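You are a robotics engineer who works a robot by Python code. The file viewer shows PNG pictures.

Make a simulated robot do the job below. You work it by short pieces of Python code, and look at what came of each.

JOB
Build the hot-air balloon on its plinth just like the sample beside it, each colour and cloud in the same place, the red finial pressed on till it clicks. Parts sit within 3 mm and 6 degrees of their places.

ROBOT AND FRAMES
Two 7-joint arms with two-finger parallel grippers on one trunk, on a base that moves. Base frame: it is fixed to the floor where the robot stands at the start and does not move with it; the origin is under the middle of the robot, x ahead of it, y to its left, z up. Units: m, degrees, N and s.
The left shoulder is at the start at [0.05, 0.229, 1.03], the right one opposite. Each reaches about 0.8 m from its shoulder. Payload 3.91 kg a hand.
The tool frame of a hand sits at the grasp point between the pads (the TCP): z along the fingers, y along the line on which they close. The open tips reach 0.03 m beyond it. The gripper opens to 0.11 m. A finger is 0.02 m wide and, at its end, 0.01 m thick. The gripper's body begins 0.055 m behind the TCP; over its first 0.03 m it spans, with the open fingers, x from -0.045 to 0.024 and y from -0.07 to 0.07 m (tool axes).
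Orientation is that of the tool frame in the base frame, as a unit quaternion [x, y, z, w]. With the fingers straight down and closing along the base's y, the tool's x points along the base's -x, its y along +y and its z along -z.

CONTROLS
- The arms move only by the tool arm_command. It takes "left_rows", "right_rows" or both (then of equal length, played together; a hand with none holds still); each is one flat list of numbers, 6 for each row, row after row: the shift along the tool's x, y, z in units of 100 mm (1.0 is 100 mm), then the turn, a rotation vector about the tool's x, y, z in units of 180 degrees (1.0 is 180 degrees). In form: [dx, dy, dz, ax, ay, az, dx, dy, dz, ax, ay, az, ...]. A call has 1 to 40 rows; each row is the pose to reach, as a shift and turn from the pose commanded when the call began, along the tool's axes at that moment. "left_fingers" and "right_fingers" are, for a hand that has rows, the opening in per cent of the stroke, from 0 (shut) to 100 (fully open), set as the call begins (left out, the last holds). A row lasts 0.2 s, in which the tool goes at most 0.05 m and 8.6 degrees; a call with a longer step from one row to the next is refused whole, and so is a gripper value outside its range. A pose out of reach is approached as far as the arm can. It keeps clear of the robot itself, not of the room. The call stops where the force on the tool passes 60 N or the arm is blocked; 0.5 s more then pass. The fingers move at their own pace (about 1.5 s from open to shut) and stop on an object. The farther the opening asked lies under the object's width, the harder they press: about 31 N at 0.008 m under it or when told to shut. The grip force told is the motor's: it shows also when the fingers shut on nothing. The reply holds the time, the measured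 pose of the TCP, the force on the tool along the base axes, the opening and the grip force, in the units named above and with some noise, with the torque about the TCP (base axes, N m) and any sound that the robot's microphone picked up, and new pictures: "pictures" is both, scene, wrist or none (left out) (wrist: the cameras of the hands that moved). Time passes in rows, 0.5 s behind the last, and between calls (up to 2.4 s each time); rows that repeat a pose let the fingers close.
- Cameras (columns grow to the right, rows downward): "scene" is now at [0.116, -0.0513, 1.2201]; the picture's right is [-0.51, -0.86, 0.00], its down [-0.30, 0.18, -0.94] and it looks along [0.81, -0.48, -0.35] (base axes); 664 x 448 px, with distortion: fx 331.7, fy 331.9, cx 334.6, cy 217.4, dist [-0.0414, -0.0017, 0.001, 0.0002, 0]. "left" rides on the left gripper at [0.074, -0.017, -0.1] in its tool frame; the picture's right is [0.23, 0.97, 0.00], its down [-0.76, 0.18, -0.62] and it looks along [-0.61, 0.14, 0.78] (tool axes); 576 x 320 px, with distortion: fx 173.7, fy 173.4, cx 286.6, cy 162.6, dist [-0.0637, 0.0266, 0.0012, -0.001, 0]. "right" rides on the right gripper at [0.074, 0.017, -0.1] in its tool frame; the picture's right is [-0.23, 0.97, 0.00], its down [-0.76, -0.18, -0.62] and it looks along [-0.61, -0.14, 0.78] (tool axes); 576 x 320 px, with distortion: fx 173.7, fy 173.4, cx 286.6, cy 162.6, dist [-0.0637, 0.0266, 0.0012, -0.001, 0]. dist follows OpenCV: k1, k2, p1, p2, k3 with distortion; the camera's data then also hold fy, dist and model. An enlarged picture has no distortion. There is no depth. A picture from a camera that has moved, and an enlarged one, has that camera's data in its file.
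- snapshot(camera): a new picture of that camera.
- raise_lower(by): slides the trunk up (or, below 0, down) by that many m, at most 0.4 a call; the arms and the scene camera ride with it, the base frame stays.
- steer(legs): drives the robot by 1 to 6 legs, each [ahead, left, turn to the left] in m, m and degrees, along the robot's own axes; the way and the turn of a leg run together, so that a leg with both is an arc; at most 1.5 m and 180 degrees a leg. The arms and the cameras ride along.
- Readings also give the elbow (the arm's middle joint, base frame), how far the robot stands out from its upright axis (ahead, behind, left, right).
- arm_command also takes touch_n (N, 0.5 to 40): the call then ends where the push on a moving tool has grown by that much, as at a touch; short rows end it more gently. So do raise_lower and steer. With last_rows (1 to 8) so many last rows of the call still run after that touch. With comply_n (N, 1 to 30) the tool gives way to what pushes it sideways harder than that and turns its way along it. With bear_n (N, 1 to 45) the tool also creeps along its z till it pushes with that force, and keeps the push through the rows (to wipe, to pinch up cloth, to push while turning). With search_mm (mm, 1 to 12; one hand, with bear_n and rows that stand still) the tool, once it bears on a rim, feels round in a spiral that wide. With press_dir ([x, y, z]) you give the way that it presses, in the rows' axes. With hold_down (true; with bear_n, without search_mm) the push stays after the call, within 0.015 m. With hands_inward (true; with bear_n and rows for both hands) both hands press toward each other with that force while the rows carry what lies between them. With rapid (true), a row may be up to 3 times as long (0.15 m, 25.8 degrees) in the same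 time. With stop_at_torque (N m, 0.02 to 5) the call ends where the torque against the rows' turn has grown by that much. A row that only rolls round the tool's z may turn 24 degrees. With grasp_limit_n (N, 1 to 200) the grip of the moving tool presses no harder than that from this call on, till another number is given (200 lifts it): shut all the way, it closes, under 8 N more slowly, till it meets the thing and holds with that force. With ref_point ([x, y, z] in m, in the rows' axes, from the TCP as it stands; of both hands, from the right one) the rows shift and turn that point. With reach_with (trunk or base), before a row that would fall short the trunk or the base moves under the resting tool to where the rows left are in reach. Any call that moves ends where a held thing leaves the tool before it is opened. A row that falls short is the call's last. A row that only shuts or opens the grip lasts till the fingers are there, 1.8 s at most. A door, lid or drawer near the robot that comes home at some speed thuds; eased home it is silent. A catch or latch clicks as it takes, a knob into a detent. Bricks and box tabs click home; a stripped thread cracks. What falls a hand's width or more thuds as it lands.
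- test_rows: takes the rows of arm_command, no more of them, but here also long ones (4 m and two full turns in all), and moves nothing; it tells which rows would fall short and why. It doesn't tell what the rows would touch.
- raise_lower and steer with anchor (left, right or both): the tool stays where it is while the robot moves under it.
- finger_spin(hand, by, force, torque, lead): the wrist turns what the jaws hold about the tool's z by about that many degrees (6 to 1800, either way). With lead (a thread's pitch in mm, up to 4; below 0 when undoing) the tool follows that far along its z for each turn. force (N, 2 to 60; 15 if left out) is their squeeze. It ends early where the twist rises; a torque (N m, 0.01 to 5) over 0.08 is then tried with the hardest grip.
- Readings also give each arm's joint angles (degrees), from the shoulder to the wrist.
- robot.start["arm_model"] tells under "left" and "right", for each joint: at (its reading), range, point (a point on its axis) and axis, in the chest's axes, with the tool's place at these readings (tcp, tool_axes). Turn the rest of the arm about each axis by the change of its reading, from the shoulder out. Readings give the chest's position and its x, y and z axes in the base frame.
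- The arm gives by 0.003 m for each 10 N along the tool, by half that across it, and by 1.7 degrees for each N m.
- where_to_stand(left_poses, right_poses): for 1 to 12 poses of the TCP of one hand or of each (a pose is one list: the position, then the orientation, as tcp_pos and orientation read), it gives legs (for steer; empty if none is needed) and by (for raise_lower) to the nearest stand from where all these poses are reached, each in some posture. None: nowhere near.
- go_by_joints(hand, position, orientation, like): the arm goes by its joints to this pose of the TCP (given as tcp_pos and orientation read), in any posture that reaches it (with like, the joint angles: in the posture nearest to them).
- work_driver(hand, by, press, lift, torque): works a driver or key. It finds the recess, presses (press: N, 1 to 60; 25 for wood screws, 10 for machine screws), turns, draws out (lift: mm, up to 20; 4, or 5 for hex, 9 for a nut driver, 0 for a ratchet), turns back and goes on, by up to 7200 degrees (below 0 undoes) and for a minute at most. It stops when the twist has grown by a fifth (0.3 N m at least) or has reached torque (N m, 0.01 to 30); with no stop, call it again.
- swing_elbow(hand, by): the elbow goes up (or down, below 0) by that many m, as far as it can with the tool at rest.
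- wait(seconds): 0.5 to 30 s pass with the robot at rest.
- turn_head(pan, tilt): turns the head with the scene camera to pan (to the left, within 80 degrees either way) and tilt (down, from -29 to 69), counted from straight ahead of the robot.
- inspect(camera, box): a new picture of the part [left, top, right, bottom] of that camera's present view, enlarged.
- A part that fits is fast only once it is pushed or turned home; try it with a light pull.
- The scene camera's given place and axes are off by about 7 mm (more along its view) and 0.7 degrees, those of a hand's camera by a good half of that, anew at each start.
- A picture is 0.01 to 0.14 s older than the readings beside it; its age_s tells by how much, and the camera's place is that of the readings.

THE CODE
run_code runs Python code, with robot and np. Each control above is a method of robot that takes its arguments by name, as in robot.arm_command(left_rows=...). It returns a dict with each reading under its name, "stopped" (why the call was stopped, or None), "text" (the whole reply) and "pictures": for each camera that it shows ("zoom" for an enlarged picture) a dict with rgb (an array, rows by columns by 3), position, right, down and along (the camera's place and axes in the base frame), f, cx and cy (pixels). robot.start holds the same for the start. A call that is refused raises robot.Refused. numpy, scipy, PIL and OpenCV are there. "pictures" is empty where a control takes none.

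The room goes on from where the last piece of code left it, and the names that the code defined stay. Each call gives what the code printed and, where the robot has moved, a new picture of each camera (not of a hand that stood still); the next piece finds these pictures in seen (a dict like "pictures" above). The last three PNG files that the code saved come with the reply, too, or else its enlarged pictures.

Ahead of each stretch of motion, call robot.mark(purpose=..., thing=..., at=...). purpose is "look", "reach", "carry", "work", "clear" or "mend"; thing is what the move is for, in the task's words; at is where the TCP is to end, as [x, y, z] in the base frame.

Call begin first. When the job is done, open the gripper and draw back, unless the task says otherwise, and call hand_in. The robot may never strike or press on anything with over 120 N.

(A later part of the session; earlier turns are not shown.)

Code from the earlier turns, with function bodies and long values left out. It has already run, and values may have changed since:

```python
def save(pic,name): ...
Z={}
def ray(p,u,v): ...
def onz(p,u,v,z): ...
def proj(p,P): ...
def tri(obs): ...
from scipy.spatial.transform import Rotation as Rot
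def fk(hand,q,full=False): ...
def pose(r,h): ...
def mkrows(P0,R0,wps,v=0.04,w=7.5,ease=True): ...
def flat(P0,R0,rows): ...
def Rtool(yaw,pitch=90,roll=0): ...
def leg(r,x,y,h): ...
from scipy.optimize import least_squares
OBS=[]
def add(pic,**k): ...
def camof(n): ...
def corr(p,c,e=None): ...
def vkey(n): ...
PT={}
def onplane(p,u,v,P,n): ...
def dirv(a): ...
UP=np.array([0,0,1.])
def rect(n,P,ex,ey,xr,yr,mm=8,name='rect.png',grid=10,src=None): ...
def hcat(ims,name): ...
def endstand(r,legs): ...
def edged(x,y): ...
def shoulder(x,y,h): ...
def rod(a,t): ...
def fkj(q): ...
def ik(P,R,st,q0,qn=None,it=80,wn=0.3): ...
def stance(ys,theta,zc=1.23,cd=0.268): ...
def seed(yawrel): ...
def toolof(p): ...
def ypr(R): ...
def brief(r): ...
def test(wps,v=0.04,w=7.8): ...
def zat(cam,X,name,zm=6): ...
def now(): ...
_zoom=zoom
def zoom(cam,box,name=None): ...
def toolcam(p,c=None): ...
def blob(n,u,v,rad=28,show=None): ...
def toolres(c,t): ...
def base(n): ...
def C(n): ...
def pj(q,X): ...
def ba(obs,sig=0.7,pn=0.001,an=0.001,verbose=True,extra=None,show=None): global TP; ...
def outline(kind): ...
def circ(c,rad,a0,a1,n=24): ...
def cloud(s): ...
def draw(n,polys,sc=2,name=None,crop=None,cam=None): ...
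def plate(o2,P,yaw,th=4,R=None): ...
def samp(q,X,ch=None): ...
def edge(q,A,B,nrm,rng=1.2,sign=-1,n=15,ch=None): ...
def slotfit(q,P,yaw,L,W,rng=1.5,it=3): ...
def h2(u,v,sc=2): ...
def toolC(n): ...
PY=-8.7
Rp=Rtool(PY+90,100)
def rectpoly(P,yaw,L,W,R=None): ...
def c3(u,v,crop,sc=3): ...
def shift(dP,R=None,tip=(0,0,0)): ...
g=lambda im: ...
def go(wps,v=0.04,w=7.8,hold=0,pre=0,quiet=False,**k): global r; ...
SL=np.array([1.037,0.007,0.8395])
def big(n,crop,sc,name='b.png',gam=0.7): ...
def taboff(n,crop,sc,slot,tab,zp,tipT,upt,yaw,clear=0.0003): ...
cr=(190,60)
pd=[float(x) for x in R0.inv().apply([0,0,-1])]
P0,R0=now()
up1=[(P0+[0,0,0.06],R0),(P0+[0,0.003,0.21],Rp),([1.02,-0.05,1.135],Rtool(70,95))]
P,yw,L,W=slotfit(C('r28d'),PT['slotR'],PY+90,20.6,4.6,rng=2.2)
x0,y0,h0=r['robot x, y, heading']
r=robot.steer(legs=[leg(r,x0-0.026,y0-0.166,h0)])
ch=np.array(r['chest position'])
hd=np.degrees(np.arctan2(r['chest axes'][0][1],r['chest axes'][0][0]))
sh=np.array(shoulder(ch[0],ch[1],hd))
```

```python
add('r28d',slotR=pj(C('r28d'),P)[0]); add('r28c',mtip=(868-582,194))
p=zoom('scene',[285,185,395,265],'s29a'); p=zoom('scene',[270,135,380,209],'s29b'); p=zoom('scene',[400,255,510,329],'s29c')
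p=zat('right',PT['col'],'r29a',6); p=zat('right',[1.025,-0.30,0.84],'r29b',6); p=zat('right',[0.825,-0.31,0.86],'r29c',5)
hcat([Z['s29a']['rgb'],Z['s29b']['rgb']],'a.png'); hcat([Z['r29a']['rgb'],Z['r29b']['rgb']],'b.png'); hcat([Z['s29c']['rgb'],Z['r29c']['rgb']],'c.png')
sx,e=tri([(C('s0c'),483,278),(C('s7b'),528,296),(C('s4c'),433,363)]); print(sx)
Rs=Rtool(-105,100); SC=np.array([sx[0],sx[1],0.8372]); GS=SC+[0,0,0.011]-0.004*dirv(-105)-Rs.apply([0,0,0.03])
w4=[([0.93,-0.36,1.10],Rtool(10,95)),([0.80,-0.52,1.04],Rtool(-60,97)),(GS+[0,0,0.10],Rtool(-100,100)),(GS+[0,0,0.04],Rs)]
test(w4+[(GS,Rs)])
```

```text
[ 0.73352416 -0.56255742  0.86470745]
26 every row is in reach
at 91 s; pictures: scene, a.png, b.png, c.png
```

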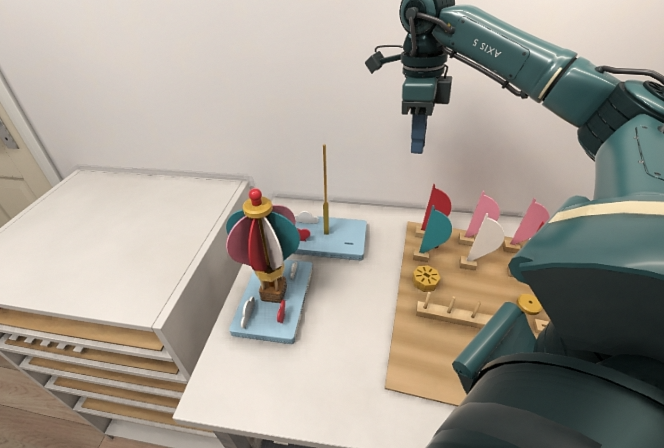

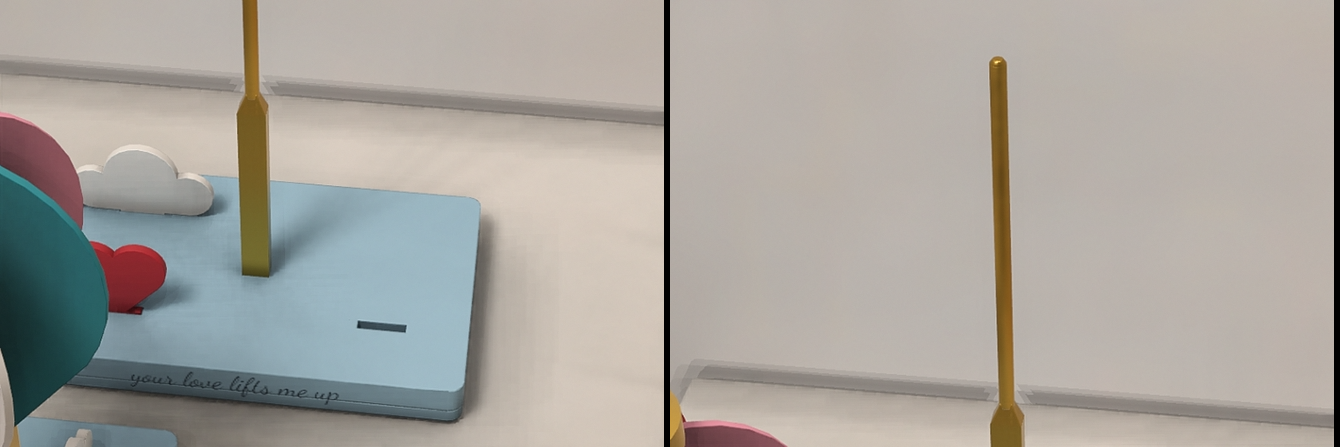

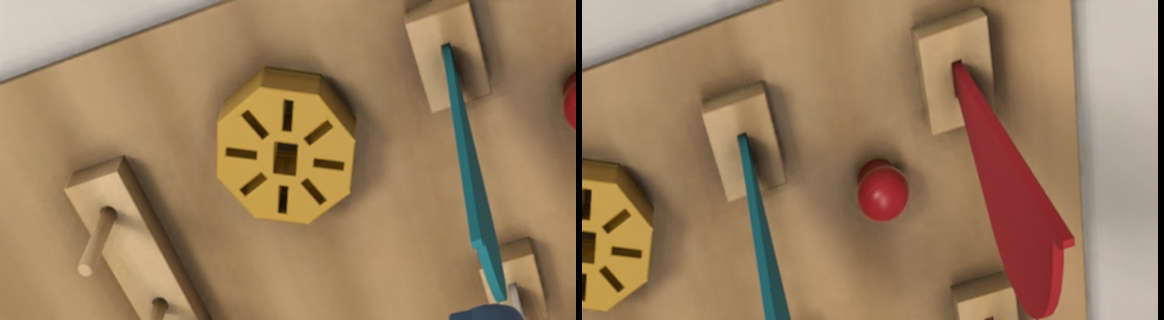

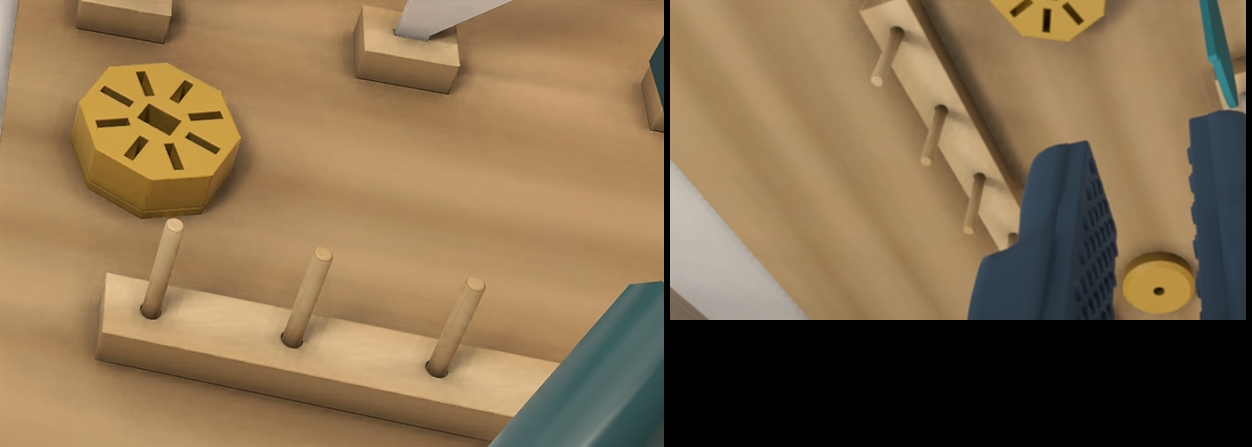

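```python
add('s29a',mfoot=(255.5,276),slotR=(382,326.5)); add('s29b',mtip=(998-670,59),mtop=(998-670,59))
add('s29c',col=(160,120),d1=(175,224),d2=(323,253),d3=(476,284)); add('r29a',col=(285.5,158),d1=(85,271)); add('r29c',d1=(877-670,81),d2=(926-670,161),d3=(969-670,230),cap=(1159-670,291))
def meas():
    P,R=toolof(robot.snapshot(camera='right')['pictures']['right']); Q,S=pose(r,'right')
    return 0.5*(P+Q+np.array([0.0006,0,-0.001])), R*Rot.from_rotvec(0.4*(R.inv()*S).as_rotvec())
CMD=list(meas())
def now(): return CMD[0].copy(),CMD[1]
def resync(g=1.0):
    P,R=meas(); CMD[0]=CMD[0]+g*(P-CMD[0]); CMD[1]=CMD[1]*Rot.from_rotvec(g*0.8*(CMD[1].inv()*R).as_rotvec())
def zoom(cam,box,name=None):
    p=_zoom(cam,box,name); p['tcp']=CMD[0].copy(); p['read']=np.array(r['right_tcp_pos']); p['quat']=np.array(r['right_orientation']); p['t']=r['clock']; return p
def play(rows,quiet=False,**k):
    global r
    tgt=rows[-1]; far=np.linalg.norm(tgt[0]-CMD[0])
    while rows:
        n=len(rows) if len(rows)<=40 else (len(rows)+1)//2 if len(rows)<=80 else 40
        part,rows=rows[:n],rows[n:]
        r=robot.arm_command(right_rows=flat(*CMD,part),**k); CMD[:]=[np.array(part[-1][0]),part[-1][1]]
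        if r['stopped']: break
    P,R=meas()
    if not quiet: brief(r); print('   meas-target mm',((P-tgt[0])*1000).round(1),'ypr',ypr(R).round(2))
    if r['stopped']: CMD[:]=[P,R]
    elif np.linalg.norm(r['right_ft_force'])<2.5 and far>0.015: resync(0.5 if far>0.15 else 0.25)
    return r
def go(wps,v=0.04,w=7.8,hold=0,pre=0,**k):
    P0,R0=now(); rows=[(P0,R0)]*pre+mkrows(P0,R0,wps,v,w); rows+= [rows[-1]]*hold
    return play(rows,**k)
ba(OBS,verbose=False,show=['mfoot','mtip','slotR','col','d1','d2','d3','d4','cap','bas'])
robot.mark(purpose="reach", thing="small cloud", at=[float(x) for x in GS])
go(w4,pictures='none')
p=zat('right',SC+[0,0,0.01]+0.004*dirv(-105),'r30a',5)
```

```text
cost 41.4
bas [ 0.8476 -0.6171  0.8572] [0.6 1.1 1.4] [0.1 0.3 0.6 0.2 0.6 0.6 0.4]
cap [ 0.8494 -0.4637  0.8386] [0.6 0.8 1.3] [0.5 0.8 0.3 0.8 0.1 0.1 0.2 0.2 0.7 1.  0.1 0.2]
col [ 0.9169 -0.2654  0.848 ] [0.6 0.7 1.4] [1.3 0.8 0.9 0.2 0.6 0.2 0.5 0.3 0.7]
d1 [ 0.8402 -0.2456  0.8879] [0.6 0.7 1.3] [0.5 1.  0.8 0.1 0.6 0.5 0.1]
d2 [ 0.8285 -0.2889  0.8879] [0.6 0.7 1.3] [0.8 0.3 1.1 0.3 0.4 0.2]
d3 [ 0.8167 -0.3326  0.8875] [0.6 0.7 1.3] [0.5 0.9 0.4 0.3 0.3 0.2]
d4 [ 0.8048 -0.3758  0.8876] [0.6 0.8 1.3] [0.7 0.7 0.1 0.3]
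mfoot [ 1.0571 -0.0515  0.8403] [1.3 0.8 1.7] [0.2 0.2 0.3 0.4 0.6 1.4 0.7]
mtip [ 1.0603 -0.0521  1.08  ] [0.7 0.7 1.4] [0. 0.]
slotR [ 1.0246 -0.1053  0.84  ] [0.7 0.7 1.5] [0.5 0.4 0.9 0.2 0.5 0.2 0.4 0.  0.6]
t 96.0 tcp [ 0.736  -0.5623  0.9168] ypr [-104.91  100.12    0.18] F [-0.1, 0.5, -0.1] M [-0.02, 0.03, 0.02] w 0.0158 gf 0.0 
   q [68.2, 139.0, -118.6, 96.6, -60.1, 47.3, 83.0] elbow [0.515, -0.5275, 1.305] chest [0.3474, -0.0862, 1.2317] stop None
   meas-target mm [ 2.6  1.  -0.5] ypr [-105.06  100.03    0.23]
at 96 s; pictures: scene, right, 292_zoom.png
```

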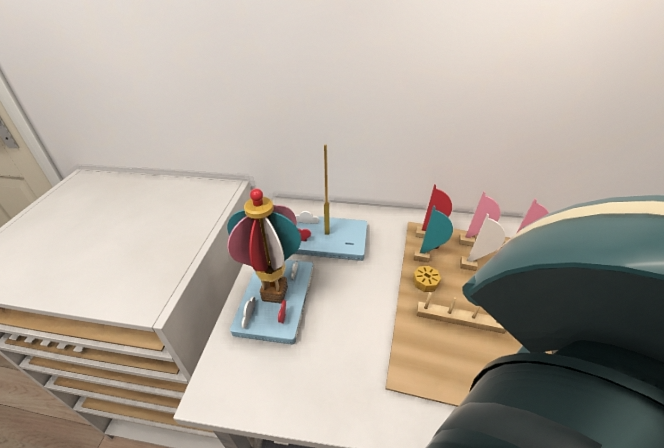

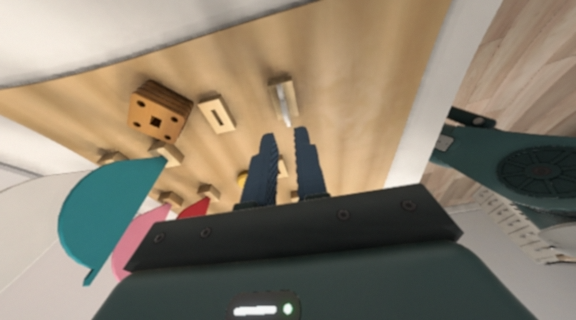

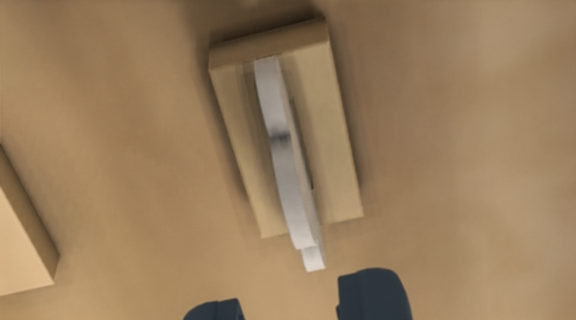

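```python
def fitplanar(n,model,uv,P,yaw,zsig=0.0015,sig=0.7):
    """model: Nx2 or Nx3 mm (along yaw, left, up). returns P, yaw"""
    q=C(n); model=np.array(model,float)*1e-3; uv=np.array(uv,float)
    if model.shape[1]==2: model=np.c_[model,np.zeros(len(model))]
    def f(x):
        X=x[:3]+Rot.from_euler('z',x[3]*1000,degrees=True).apply(model); return np.r_[((pj(q,X)-uv)/sig).ravel(),(x[2]-P[2])/zsig]
    s=least_squares(f,[*P,yaw/1000],x_scale=1e-3); print('fit',(s.x*1000).round(2),'res',s.fun.round(1)); return s.x[:3],s.x[3]*1000
SC,ys=fitplanar('r30a',[(20,12),(20,-12),(-20,-12),(-20,12)],[(208,70),(329,41),(364,217),(261,238)],SC,-105)
print(onz(C('r30a'),280,137,SC[2]+0.0155))
p=zat('right',PT['bas'],'r30b',6)
o={k:blob('r30b',*pj(C('r30b'),PT[k])[0],rad=34) for k in ('bA','bB','bC','bD')}; print(o,{k:pj(C('r30b'),PT[k])[0].round(1) for k in o})
GS=SC+[0,0,0.011]-0.004*dirv(-105)-Rs.apply([0,0,0.03])
robot.mark(purpose="reach", thing="small cloud", at=[float(x) for x in GS])
go([(GS,Rs)],v=0.02,pictures='none')
p=zat('right',SC+[0,0,0.005]+0.008*dirv(-105),'r31a',6)
draw('r31a',[(rectpoly(SC,ys,40,24),(0,255,0))],sc=2,name='a.png')
draw('r30b',[([PT[k]],(0,255,0)) for k in o]+[([onz(C('r30b'),*o[k],0.857)],(255,0,0)) for k in o],sc=1,name='b.png');
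```

```text
fit [ 732.   -564.17  837.63 -105.49] res [ 0.7  0.5  0.1 -0.7 -0.7 -0.8 -0.3  1.1  0.3]
[ 0.72916226 -0.57517639  0.85312536]
{'bA': (169.79633204633205, 170.0627413127413), 'bB': (193.03703703703704, 48.927536231884055), 'bC': (392.44030563514804, 142.24928366762177), 'bD': (352.94341943419437, 245.71217712177122)} {'bA': array([175. , 184.4]), 'bB': array([197.4,  61. ]), 'bC': array([396.8, 155.5]), 'bD': array([357. , 257.1])}
t 97.0 tcp [ 0.7319 -0.5645  0.8774] ypr [-1.0485e+02  1.0006e+02  8.0000e-02] F [0.1, 0.5, -0.4] M [0.01, -0.01, -0.01] w 0.0158 gf 0.1 
   q [72.7, 135.5, -126.0, 93.1, -60.4, 42.9, 81.4] elbow [0.5268, -0.5331, 1.2843] chest [0.3471, -0.0861, 1.2316] stop None
   meas-target mm [-0.5  1.4 -0.9] ypr [-104.99  100.03    0.16]
at 97 s; pictures: scene, right, a.png, b.png
```

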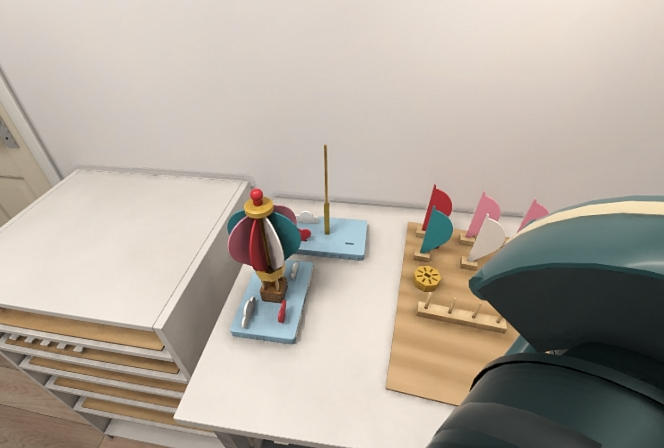

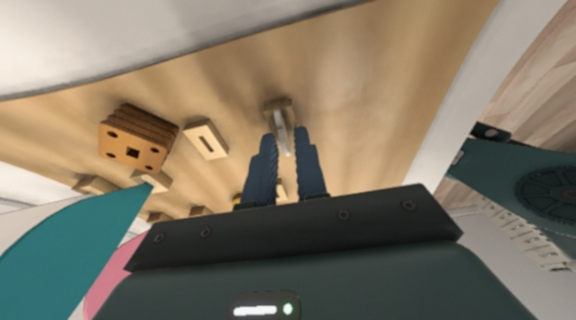

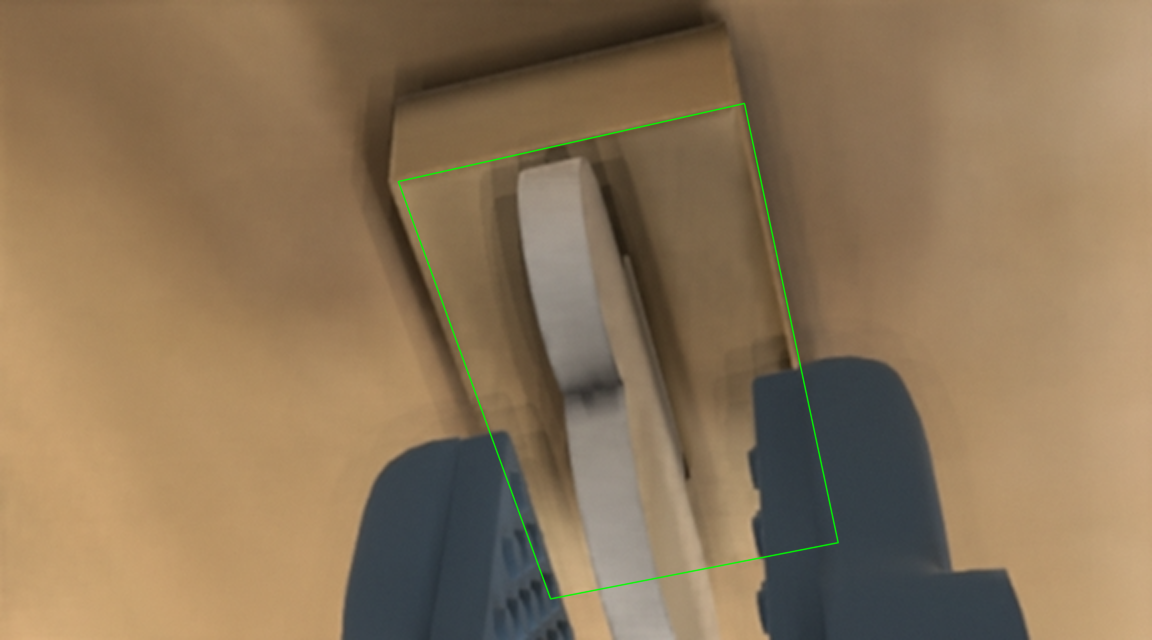

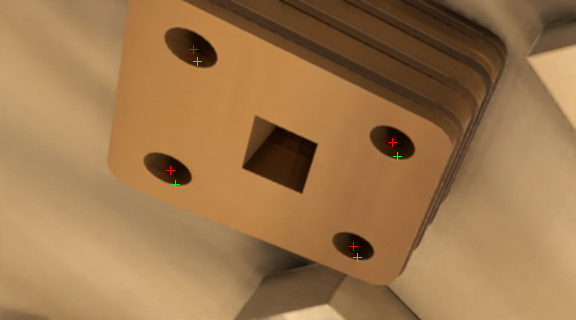

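```python
def circfit(q,P,rad,sign=1,rng=1.2,it=3,arc=(0,360),n=24,nrm=None,ch=None):
    """circle on the horizontal plane through P; sign +1: brighter outside"""
    P=np.array(P,float)
    for k in range(it):
        A=np.radians(np.linspace(arc[0],arc[1],n,endpoint=(arc[1]-arc[0]<360))); e=[]
        for a in A:
            u=np.array([np.cos(a),np.sin(a),0]); t=np.array([-u[1],u[0],0])*0.0002
            e.append(edge(q,P+rad*1e-3*u-t,P+rad*1e-3*u+t,u,rng,sign,3,ch)[0])
        M_=np.c_[np.cos(A),np.sin(A),np.ones(n)]; e=np.array(e); wt=np.ones(n)
        for j in range(6):
            s=np.linalg.lstsq(M_*wt[:,None],e*wt,rcond=None)[0]; res=e-M_@s; wt=1/np.sqrt(1+(res/0.08)**2)
        P[:2]+=s[:2]*1e-3; rad+=s[2]; rng=max(0.4,rng*0.5)
    return P,rad,float(np.median(np.abs(res)))
for k in ('bA','bB','bC','bD'):
    P,rd,e=circfit(C('r30b'),onz(C('r30b'),*o[k],0.8572),3.3); print(k,(P*1000).round(2),round(rd,2),round(e,2)); add('r30b',**{k:pj(C('r30b'),P)[0]})
SC2,_=fitplanar('r31a',[(20,12),(20,-12),(-10.3,-2.3),(10.3,-2.3)],[h2(390,182),h2(741,105),h2(690,476),h2(628,252)],SC,-105.3)
Pq,Rq=toolC('r31a'); oS=Rq.inv().apply(SC2-Pq); print(oS*1000)
go([shift(oS[1]*dirv(-195))],right_fingers=0,hold=2,pictures='none')
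p=zat('right',SC+[0,0,0.005]+0.008*dirv(-105),'r32a',6); big('r32a',(190,60,390,260),4)
ba(OBS,verbose=True,pn=0.0012,show=['bA','bB','bC','bD','slotR','mtip'])
```

```text
bA [ 864.11 -626.25  857.2 ] 3.27 0.02
bB [ 838.53 -637.04  857.2 ] 3.28 0.02
bC [ 827.73 -611.38  857.2 ] 3.27 0.02
bD [ 853.32 -600.59  857.2 ] 3.25 0.02
fit [ 732.27 -564.62  838.04 -105.68] res [ 0.9 -1.2 -1.6 -1.5 -0.3  0.3  1.   2.5  0.3]
[ 6.41932672 -0.74307109 39.38850778]
t 98.0 tcp [ 0.7328 -0.5641  0.8773] ypr [-1.0485e+02  1.0022e+02  1.0000e-01] F [1.1, 1.2, 0.0] M [0.08, -0.03, 0.01] w 0.0028 gf 30.6 
   q [72.9, 135.6, -126.0, 92.9, -60.2, 43.1, 81.1] elbow [0.5284, -0.5308, 1.2823] chest [0.3473, -0.0861, 1.2316] stop None
   meas-target mm [ 0.3  0.7 -0.6] ypr [-105.02  100.07    0.18]
cost 42.4
scene [-5.5  0.9 -1.8] [ 0.38 -0.37 -0.23] sd [1.5 2.  1.4] [0.12 0.09 0.09]
right [ 0.6 -2.1  0.5] [-0.09 -0.04  0.21] sd [0.2 0.8 1. ] [0.1  0.07 0.05]
tool [  9.23  29.39   0.92  23.18 -64.93  25.08  45.79] [ 0.4  0.2 -0.1  0.  -0.8 -0.8 -0.   0.  -0.5 -0.4  0.3 -0.5  0.4  0.7
 -0.3  0.1 -0.4 -0.1  0.6 -0.4 -0.2 -0.4 -0.6]
right [ 0.696 -0.646  1.004] [0.2 0.5 0.5] [ 0.01 -0.01  0.  ]
right [ 0.838 -0.388  1.01 ] [ 0.5 -0.4  0.2] [-0. -0.  0.]
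right [ 0.844 -0.5    0.968] [-0.3  0.3 -0.6] [ 0.  0. -0.]
right [ 0.845 -0.501  0.968] [-0.  -0.5  0.9] [-0.  0. -0.]
right [ 0.846 -0.497  1.024] [-0.5  0.4 -0. ] [0. 0. 0.]
right [ 0.862 -0.115  1.281] [ 0.3 -0.2  0. ] [ 0.01 -0.    0.01]
right [9.74e-01 1.00e-03 1.28e+00] [ 0.6  0.1 -0.8] [ 0.03 -0.01  0.03]
right [ 1.039 -0.147  1.227] [-0.4 -1.5  0.1] [-0.03  0.   -0.  ]
right [1.067 0.022 1.227] [ 0. -0. -0.] [-0. -0.  0.]
right [1.135 0.088 1.059] [ 0.1  0.5 -0.2] [ 0. -0. -0.]
scene [ 0.116 -0.051  1.22 ] [-0.4 -0.1  0.4] [-0.02  0.   -0.  ]
scene [ 0.125 -0.013  1.399] [ 0.1  0.6 -0. ] [-0.04  0.01 -0.  ]
scene [ 0.38  -0.011  1.387] [-0.2 -0.   0.3] [ 0.    0.01 -0.01]
scene [0.397 0.041 1.4  ] [ 0.3  0.3 -0.1] [0.03 0.   0.02]
scene [ 0.459 -0.071  1.389] [-0.2  0.1 -0.7] [ 0.02 -0.03 -0.  ]
scene [0.485 0.055 1.387] [ 0.1 -0.2 -0.1] [ 0.01  0.01 -0.01]
bA [ 0.8655 -0.6253  0.8566] [0.6 0.7 1.2] [0.5 0.6 0.6 0.2 0.  0.3]
bB [ 0.8397 -0.6362  0.8565] [0.6 0.7 1.2] [0.4 1.3 0.2 0.1 0.1 0.3]
bC [ 0.8289 -0.6103  0.8566] [0.6 0.7 1.2] [0.6 0.2 0.1 0. ]
bD [ 0.8546 -0.5995  0.8566] [0.6 0.7 1.2] [0.5 0.6 0.3 0.2 0.  0.2]
mtip [ 1.0602 -0.0524  1.0795] [0.8 0.7 1.4] [0. 0.]
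slotR [ 1.0245 -0.1057  0.8392] [0.8 0.7 1.5] [0.5 0.4 0.9 0.2 0.6 0.2 0.4 0.  0.6]
at 98 s; pictures: scene, right, b.png
```

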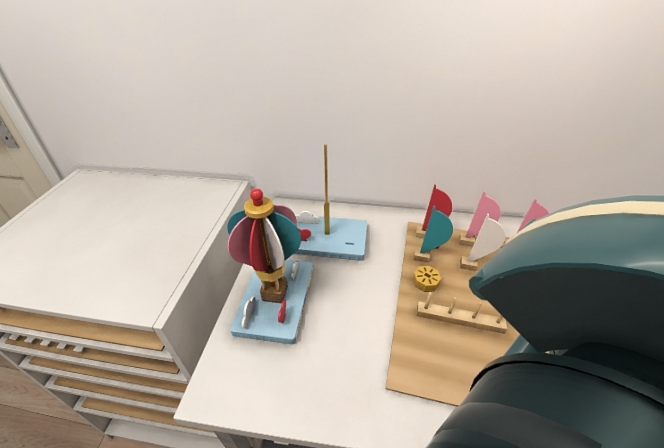

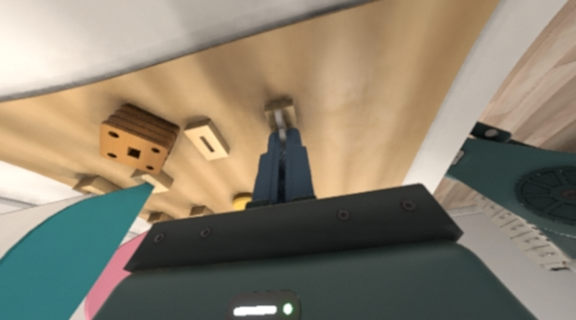

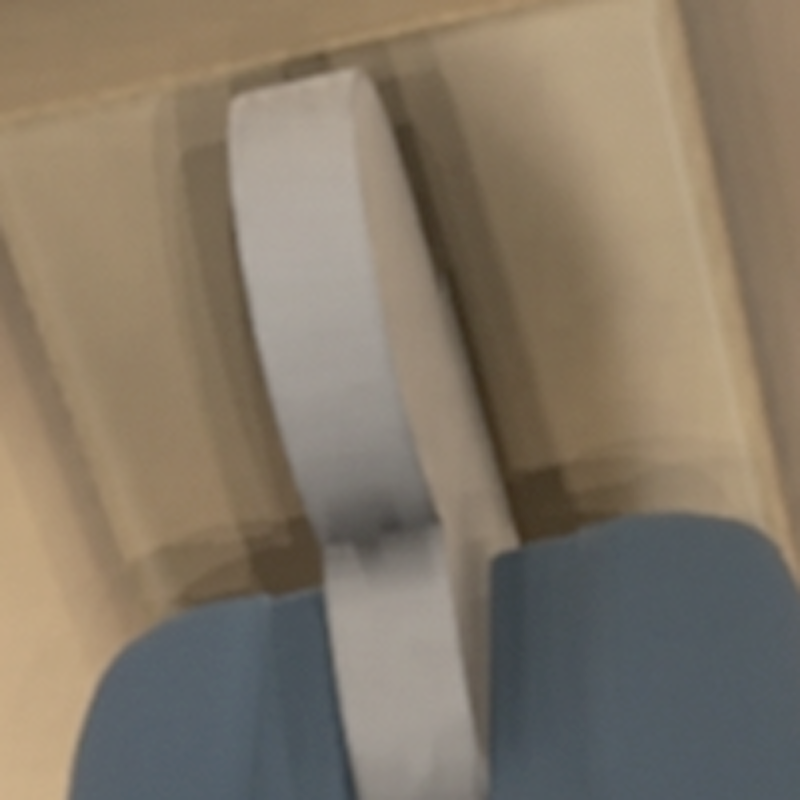

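```python
Pg,Rq=now(); upt=Rq.inv().apply(UP); alt=Rq.inv().apply(dirv(-105)); upt[1]=0; alt[1]=0
tipT=np.array([oS[0],0,oS[2]])-0.0088*upt
Rp=Rtool(PY-90,100); SL=PT['slotR'].copy(); T=SL+[0,0,0.008]-Rp.apply(tipT)
w2=[(Pg+[0,0,0.03],Rs),(Pg+[0.01,0.02,0.09],Rs),([0.86,-0.36,1.0],Rs),([0.95,-0.18,1.0],Rp),(T+[0,-0.005,0.08],Rp),(T+[0,0,0.025],Rp),(T,Rp)]
assert test(w2+[(T+[0,0,-0.02],Rp)])
robot.mark(purpose="carry", thing="small cloud", at=[float(x) for x in T+[0,0,-0.018]])
go(w2,hold=1,pictures='none')
p=zat('right',SL+0.004*dirv(-99),'r33a',6); a=big('r33a',(190,60,390,260),4,None)
p=zat('scene',SL+[0,0,0.01],'s33a',6); b=big('s33a',(252,144,412,304),5,None); hcat([a,b],'b.png')
```

```text
20 every row is in reach
t 102.3 tcp [ 1.0237 -0.1057  0.8963] ypr [-98.48  99.69  -0.18] F [0.9, -0.1, -0.6] M [-0.01, -0.02, 0.01] w 0.0028 gf 30.5 
   q [41.3, 58.0, -41.8, 72.9, -107.9, 79.0, 143.4] elbow [0.7967, -0.3374, 1.1077] chest [0.3455, -0.0855, 1.2301] stop None
   meas-target mm [-1.2  0.5  0.9] ypr [-9.85e+01  9.97e+01 -9.00e-02]
at 102 s; pictures: scene, right, b.png
```

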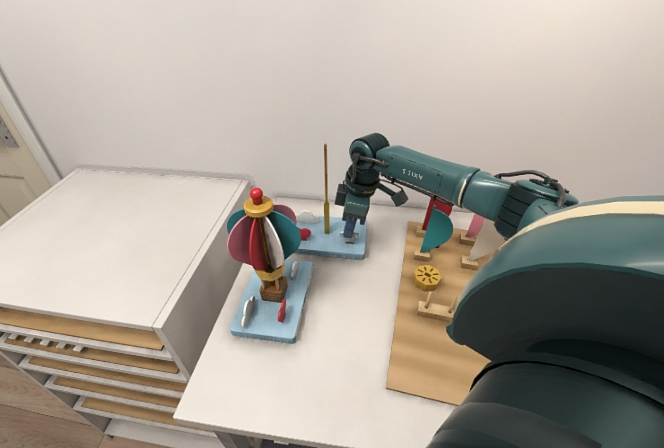

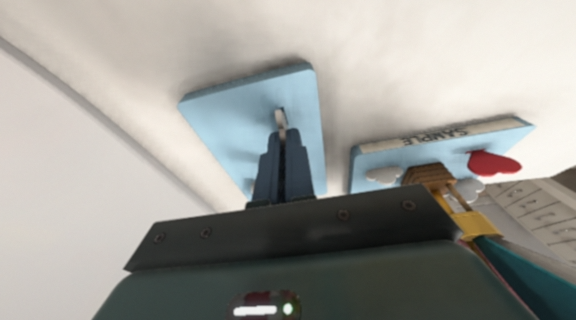

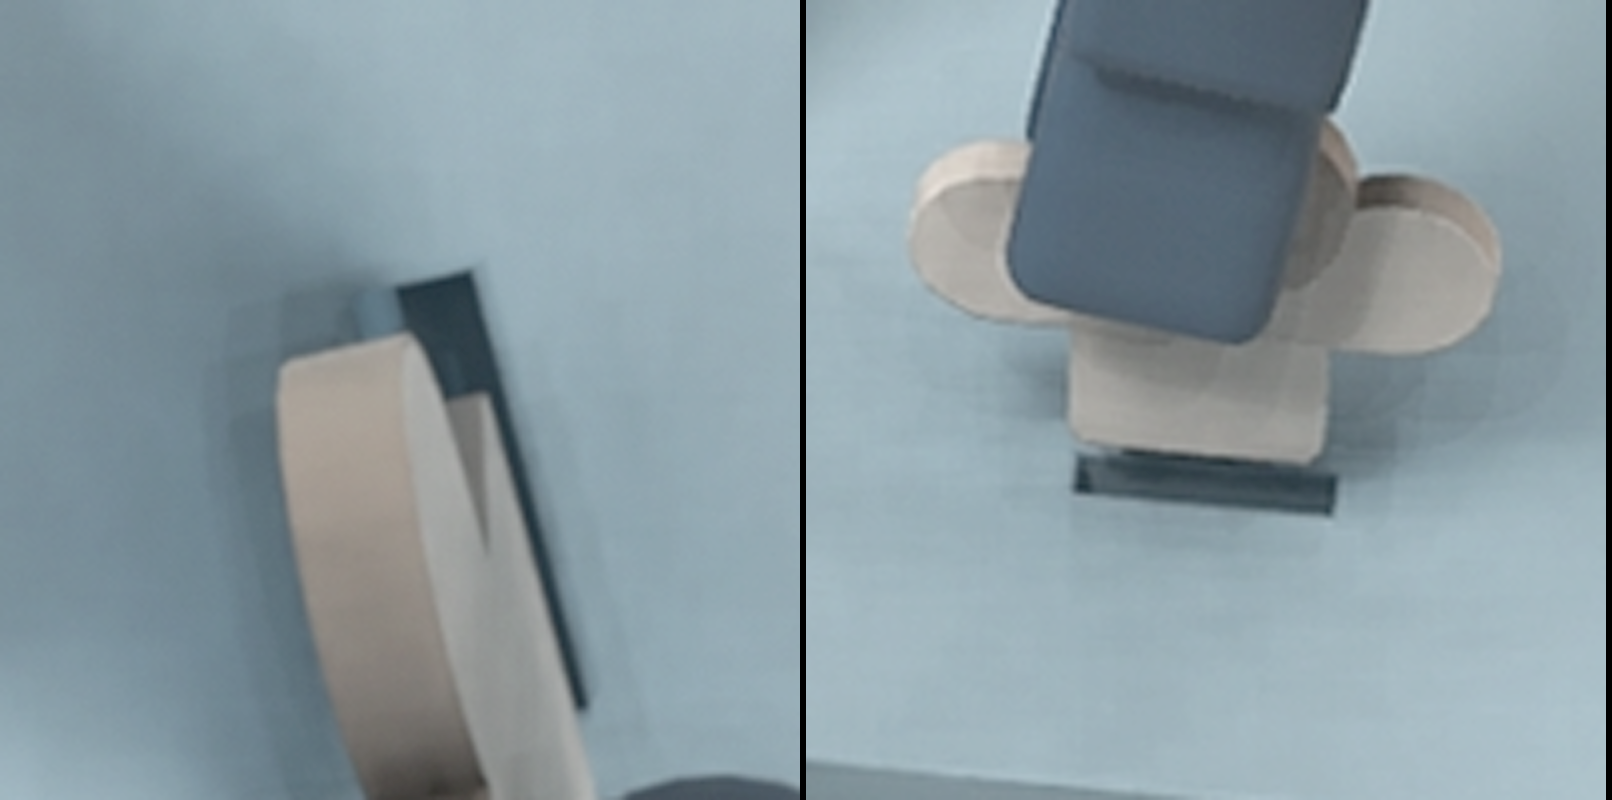

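```python
def reloff(pairs,z):
    """pairs: (pic, goal uv, held uv, delta: where the held point should be from the goal point). returns move needed"""
    G=[onz(C(n),*g,z)+np.array(dl) for n,g,h,dl in pairs]
    f=lambda D: np.concatenate([pj(C(n),X-D)[0]-h for (n,g,h,dl),X in zip(pairs,G)])
    s=least_squares(f,np.zeros(3),x_scale=1e-3); print('move mm',(s.x*1000).round(2),'res px',s.fun.round(1)); return s.x
d,m=dirv(PY-90),dirv(PY-180); cs_=(252,144)
D=reloff([('r33a',c3(473,269,cr,4),c3(490,394,cr,4),-0.0003*d-0.0003*m+0.001*UP),('s33a',c3(397,503,cs_,5),c3(390.5,451,cs_,5),-0.0003*m)],0.8395)
print(D@d*1000,D@m*1000)
go([shift(D+[0,0,0.0015])],hold=1,pictures='none')
p=zat('right',SL+0.004*dirv(-99),'r34a',6); a=big('r34a',(190,60,390,260),4,None)
p=zat('scene',SL+[0,0,0.01],'s34a',6); b=big('s34a',(252,144,412,304),5,None); hcat([a,b],'b.png')
```

```text
move mm [ 0.37 -0.86 -5.99] res px [ 0.  -0.2 -0.3 -0.4]
0.792408571137682 -0.49863321126700677
t 102.8 tcp [ 1.0218 -0.1057  0.8924] ypr [-98.48  99.69  -0.18] F [0.0, 0.3, 0.3] M [0.0, 0.03, 0.0] w 0.0028 gf 30.9 
   q [40.7, 58.1, -41.9, 72.9, -107.9, 78.4, 143.4] elbow [0.7945, -0.341, 1.1073] chest [0.3456, -0.0855, 1.2301] stop None
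   meas-target mm [-2.1  1.1 -0.1] ypr [-9.857e+01  9.968e+01 -8.000e-02]
at 103 s; pictures: scene, right, b.png
```

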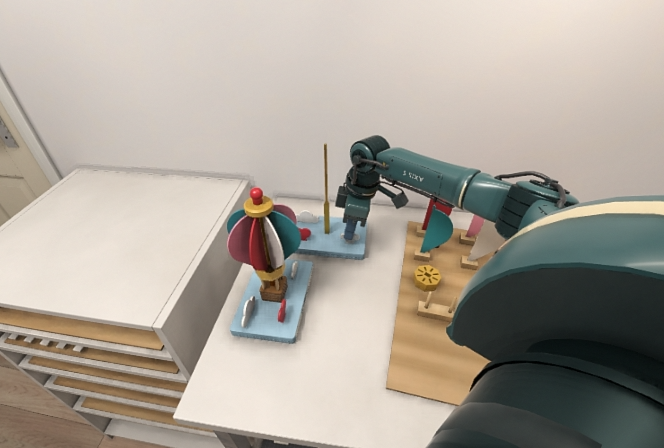

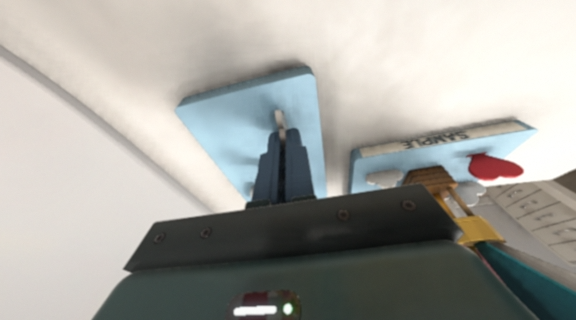

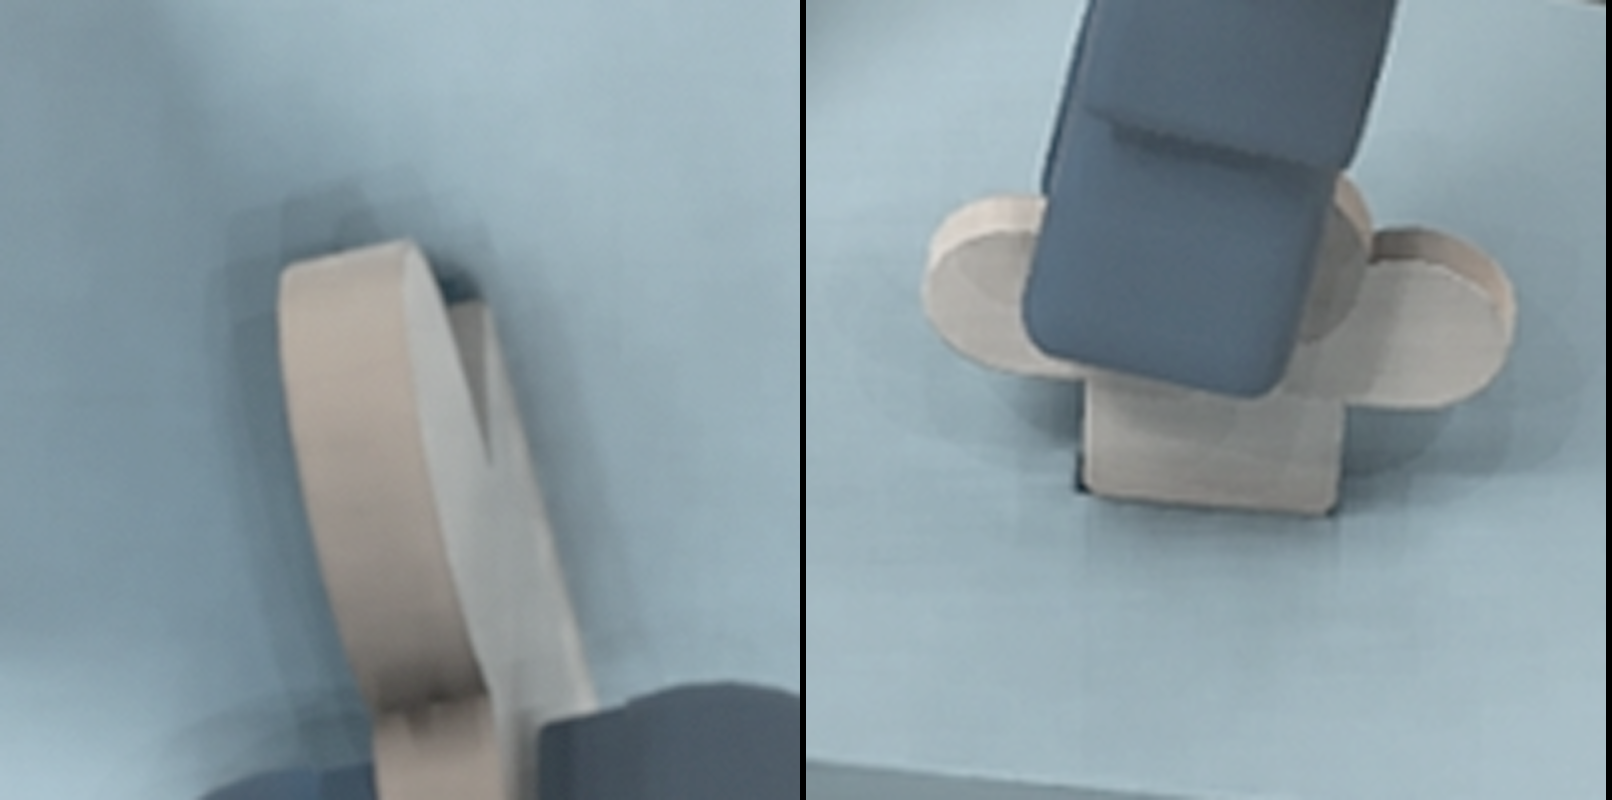

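```python
D=reloff([('r34a',c3(464,274,cr,4),c3(490,301,cr,4),-0.0003*d-0.0003*m+0.001*UP),('s34a',c3(397,503,cs_,5),c3(401,504,cs_,5),-0.0003*m)],0.8395)
print(D@d*1000,D@m*1000)
P0,R0=now(); lat=np.array([D[0],D[1],0])
rows=[(P0+lat*f+[0,0,D[2]*g-h],R0) for f,g,h in ((0.2,0.6,0),(0.4,1,0.0004),(0.6,1,0.0008),(0.8,1,0.001),(1.0,1,0.001),(1.2,1,0.001),(1.35,1,0.001),(1.35,1,0.001))]
robot.mark(purpose="work", thing="small cloud", at=[float(x) for x in P0+[0,0,-0.011]])
play(rows,pictures='none')
p=zat('right',SL+0.004*dirv(-99),'r35a',6); a=big('r35a',(190,60,390,260),4,None)
p=zat('scene',SL+[0,0,0.01],'s35a',6); b=big('s35a',(252,144,412,304),5,None); hcat([a,b],'b.png')
```

```text
move mm [ 1.25  0.04 -1.05] res px [ 0.1 -0.2 -0.4 -0.4]
-0.22770923961344877 -1.2309270107939172
t 104.5 tcp [ 1.0238 -0.1061  0.8912] ypr [-9.854e+01  9.992e+01  9.000e-02] F [-1.9, 1.2, 1.4] M [0.08, 0.09, 0.0] w 0.0028 gf 30.5 
   q [40.8, 57.7, -41.9, 71.9, -107.7, 78.2, 142.6] elbow [0.7984, -0.3344, 1.1063] chest [0.3452, -0.0853, 1.2301] stop None
   meas-target mm [-2.1  0.6  0.4] ypr [-98.59  99.86   0.11]
at 105 s; pictures: scene, b.png
```

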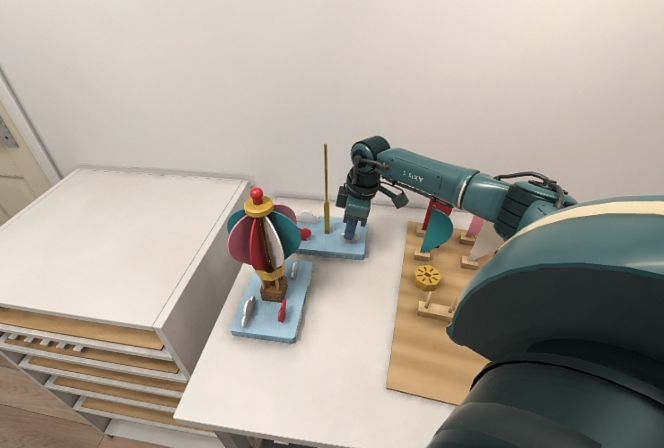

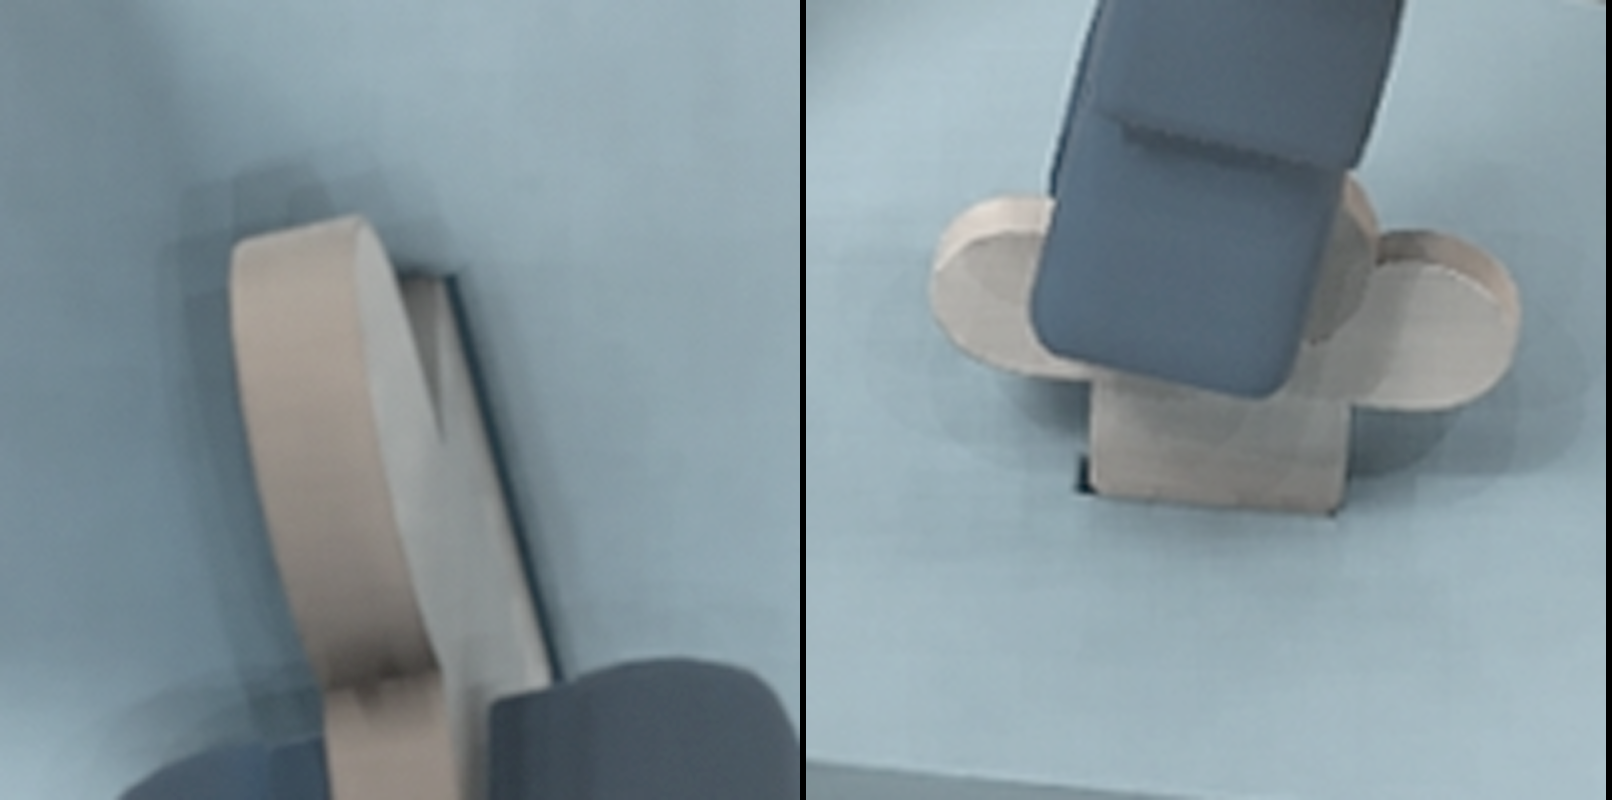

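```python
P0,R0=now(); lat=-0.0008*d+0.0003*m
go([(P0+lat+[0,0,-0.0015],R0),(P0+lat+[0,0,-0.0115],R0)],v=0.003,touch_n=7,pictures='none')
p=zat('right',SL+0.004*dirv(-99),'r36a',6); a=big('r36a',(190,60,390,260),4,None)
p=zat('scene',SL+[0,0,0.01],'s36a',6); b=big('s36a',(252,144,412,304),5,None); hcat([a,b],'b.png')
```

```text
t 106.0 tcp [ 1.0234 -0.1056  0.8806] ypr [-9.847e+01  9.976e+01 -9.000e-02] F [-1.4, -0.2, 4.1] M [-0.01, 0.04, 0.04] w 0.0028 gf 31.2 
   q [40.4, 56.8, -42.3, 70.6, -108.3, 77.0, 142.2] elbow [0.7933, -0.3349, 1.1046] chest [0.345, -0.0854, 1.2302] stop None
   meas-target mm [-2.5  0.1  1.5] ypr [-9.855e+01  9.972e+01 -6.000e-02]
at 106 s; pictures: scene, right, b.png
```

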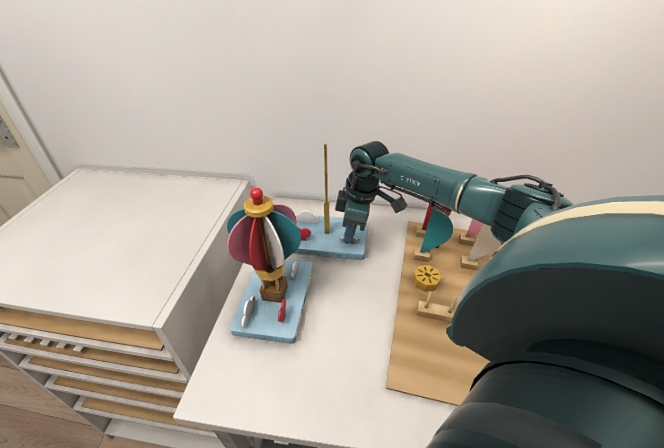

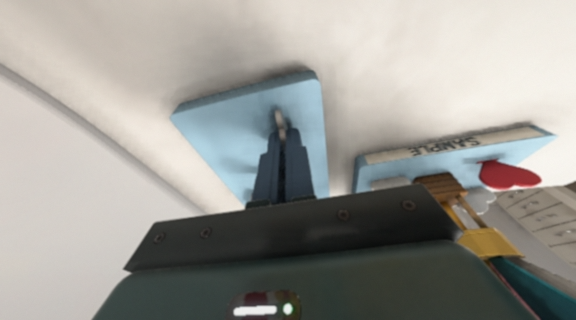

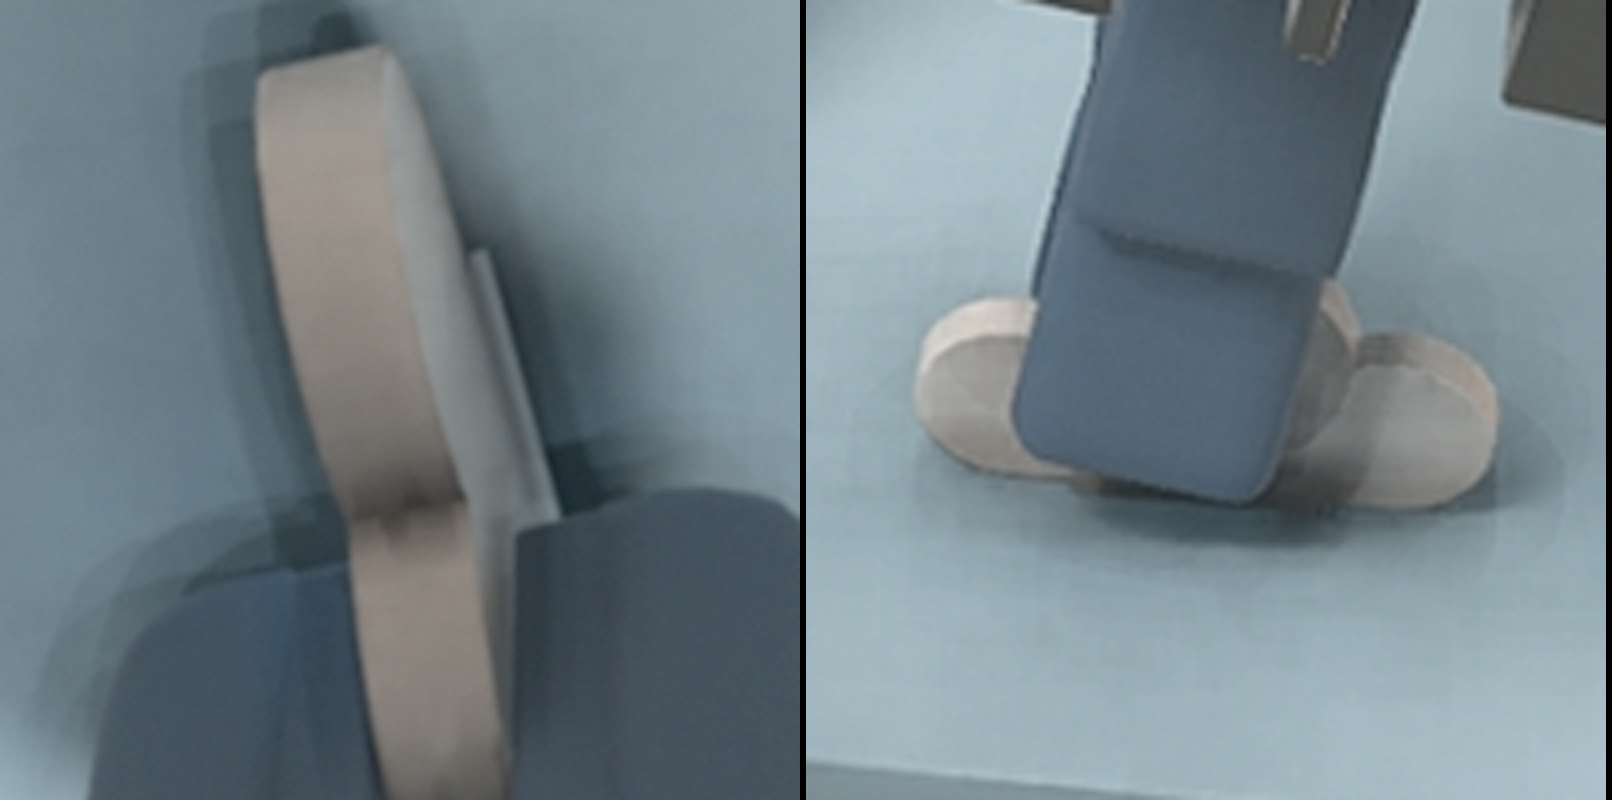

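```python
Rd=Rtool(-15,82); GP=np.array([0.004,0,0.0215])
def dgrasp(top): return top+[0,0,-0.008]-Rd.apply(GP)
P0,R0=now()
up1=[(P0+[0,0,0.05],R0)]
robot.mark(purpose="clear", thing="small cloud", at=[float(x) for x in up1[0][0]])
G=dgrasp(PT['d1'])
w3=[(P0+[-0.02,-0.01,0.10],R0),([0.90,-0.19,0.99],Rtool(-55,90)),(G+[0,0,0.06],Rtool(-22,84)),(G+[0,0,0.035],Rd)]
assert test(up1+w3+[(G,Rd),(G+[0,0,0.06],Rd),([0.85,-0.62,0.98],Rd),([0.85,-0.62,0.91],Rd)])
go(up1,pre=2,v=0.03,right_fingers=16,pictures='none')
robot.mark(purpose="reach", thing="first dowel", at=[float(x) for x in G])
go(w3,pictures='none')
p=zat('right',PT['d1']+[0,0,-0.02],'r37a',5); p=zat('scene',PT['d1']+[0,0,-0.01],'s37a',6)
p=zat('right',PT['col'],'r37b',6)
```

```text
29 every row is in reach
t 107.9 tcp [ 1.0232 -0.1072  0.9279] ypr [-9.846e+01  9.968e+01 -2.000e-02] F [0.1, -0.1, -0.6] M [-0.02, 0.01, 0.0] w 0.0179 gf 0.1 
   q [43.2, 60.1, -41.0, 75.7, -106.7, 82.5, 144.6] elbow [0.8011, -0.3435, 1.1205] chest [0.3456, -0.0854, 1.2301] stop None
   meas-target mm [-2.7 -1.8 -0.1] ypr [-9.852e+01  9.964e+01 -3.000e-02]
t 111.2 tcp [ 0.8317 -0.2421  0.9345] ypr [-1.498e+01  8.191e+01 -2.000e-02] F [-0.4, -0.1, -0.8] M [-0.02, 0.03, -0.03] w 0.0179 gf 0.0 
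   q [21.6, 105.4, -56.0, 130.1, -110.9, 55.6, 94.7] elbow [0.7192, -0.4671, 1.2938] chest [0.3454, -0.0854, 1.2301] stop None
   meas-target mm [-1.6  1.5 -0.7] ypr [-1.513e+01  8.184e+01 -5.000e-02]
at 111 s; pictures: scene, right, 345_zoom.png, 347_zoom.png, 349_zoom.png
```

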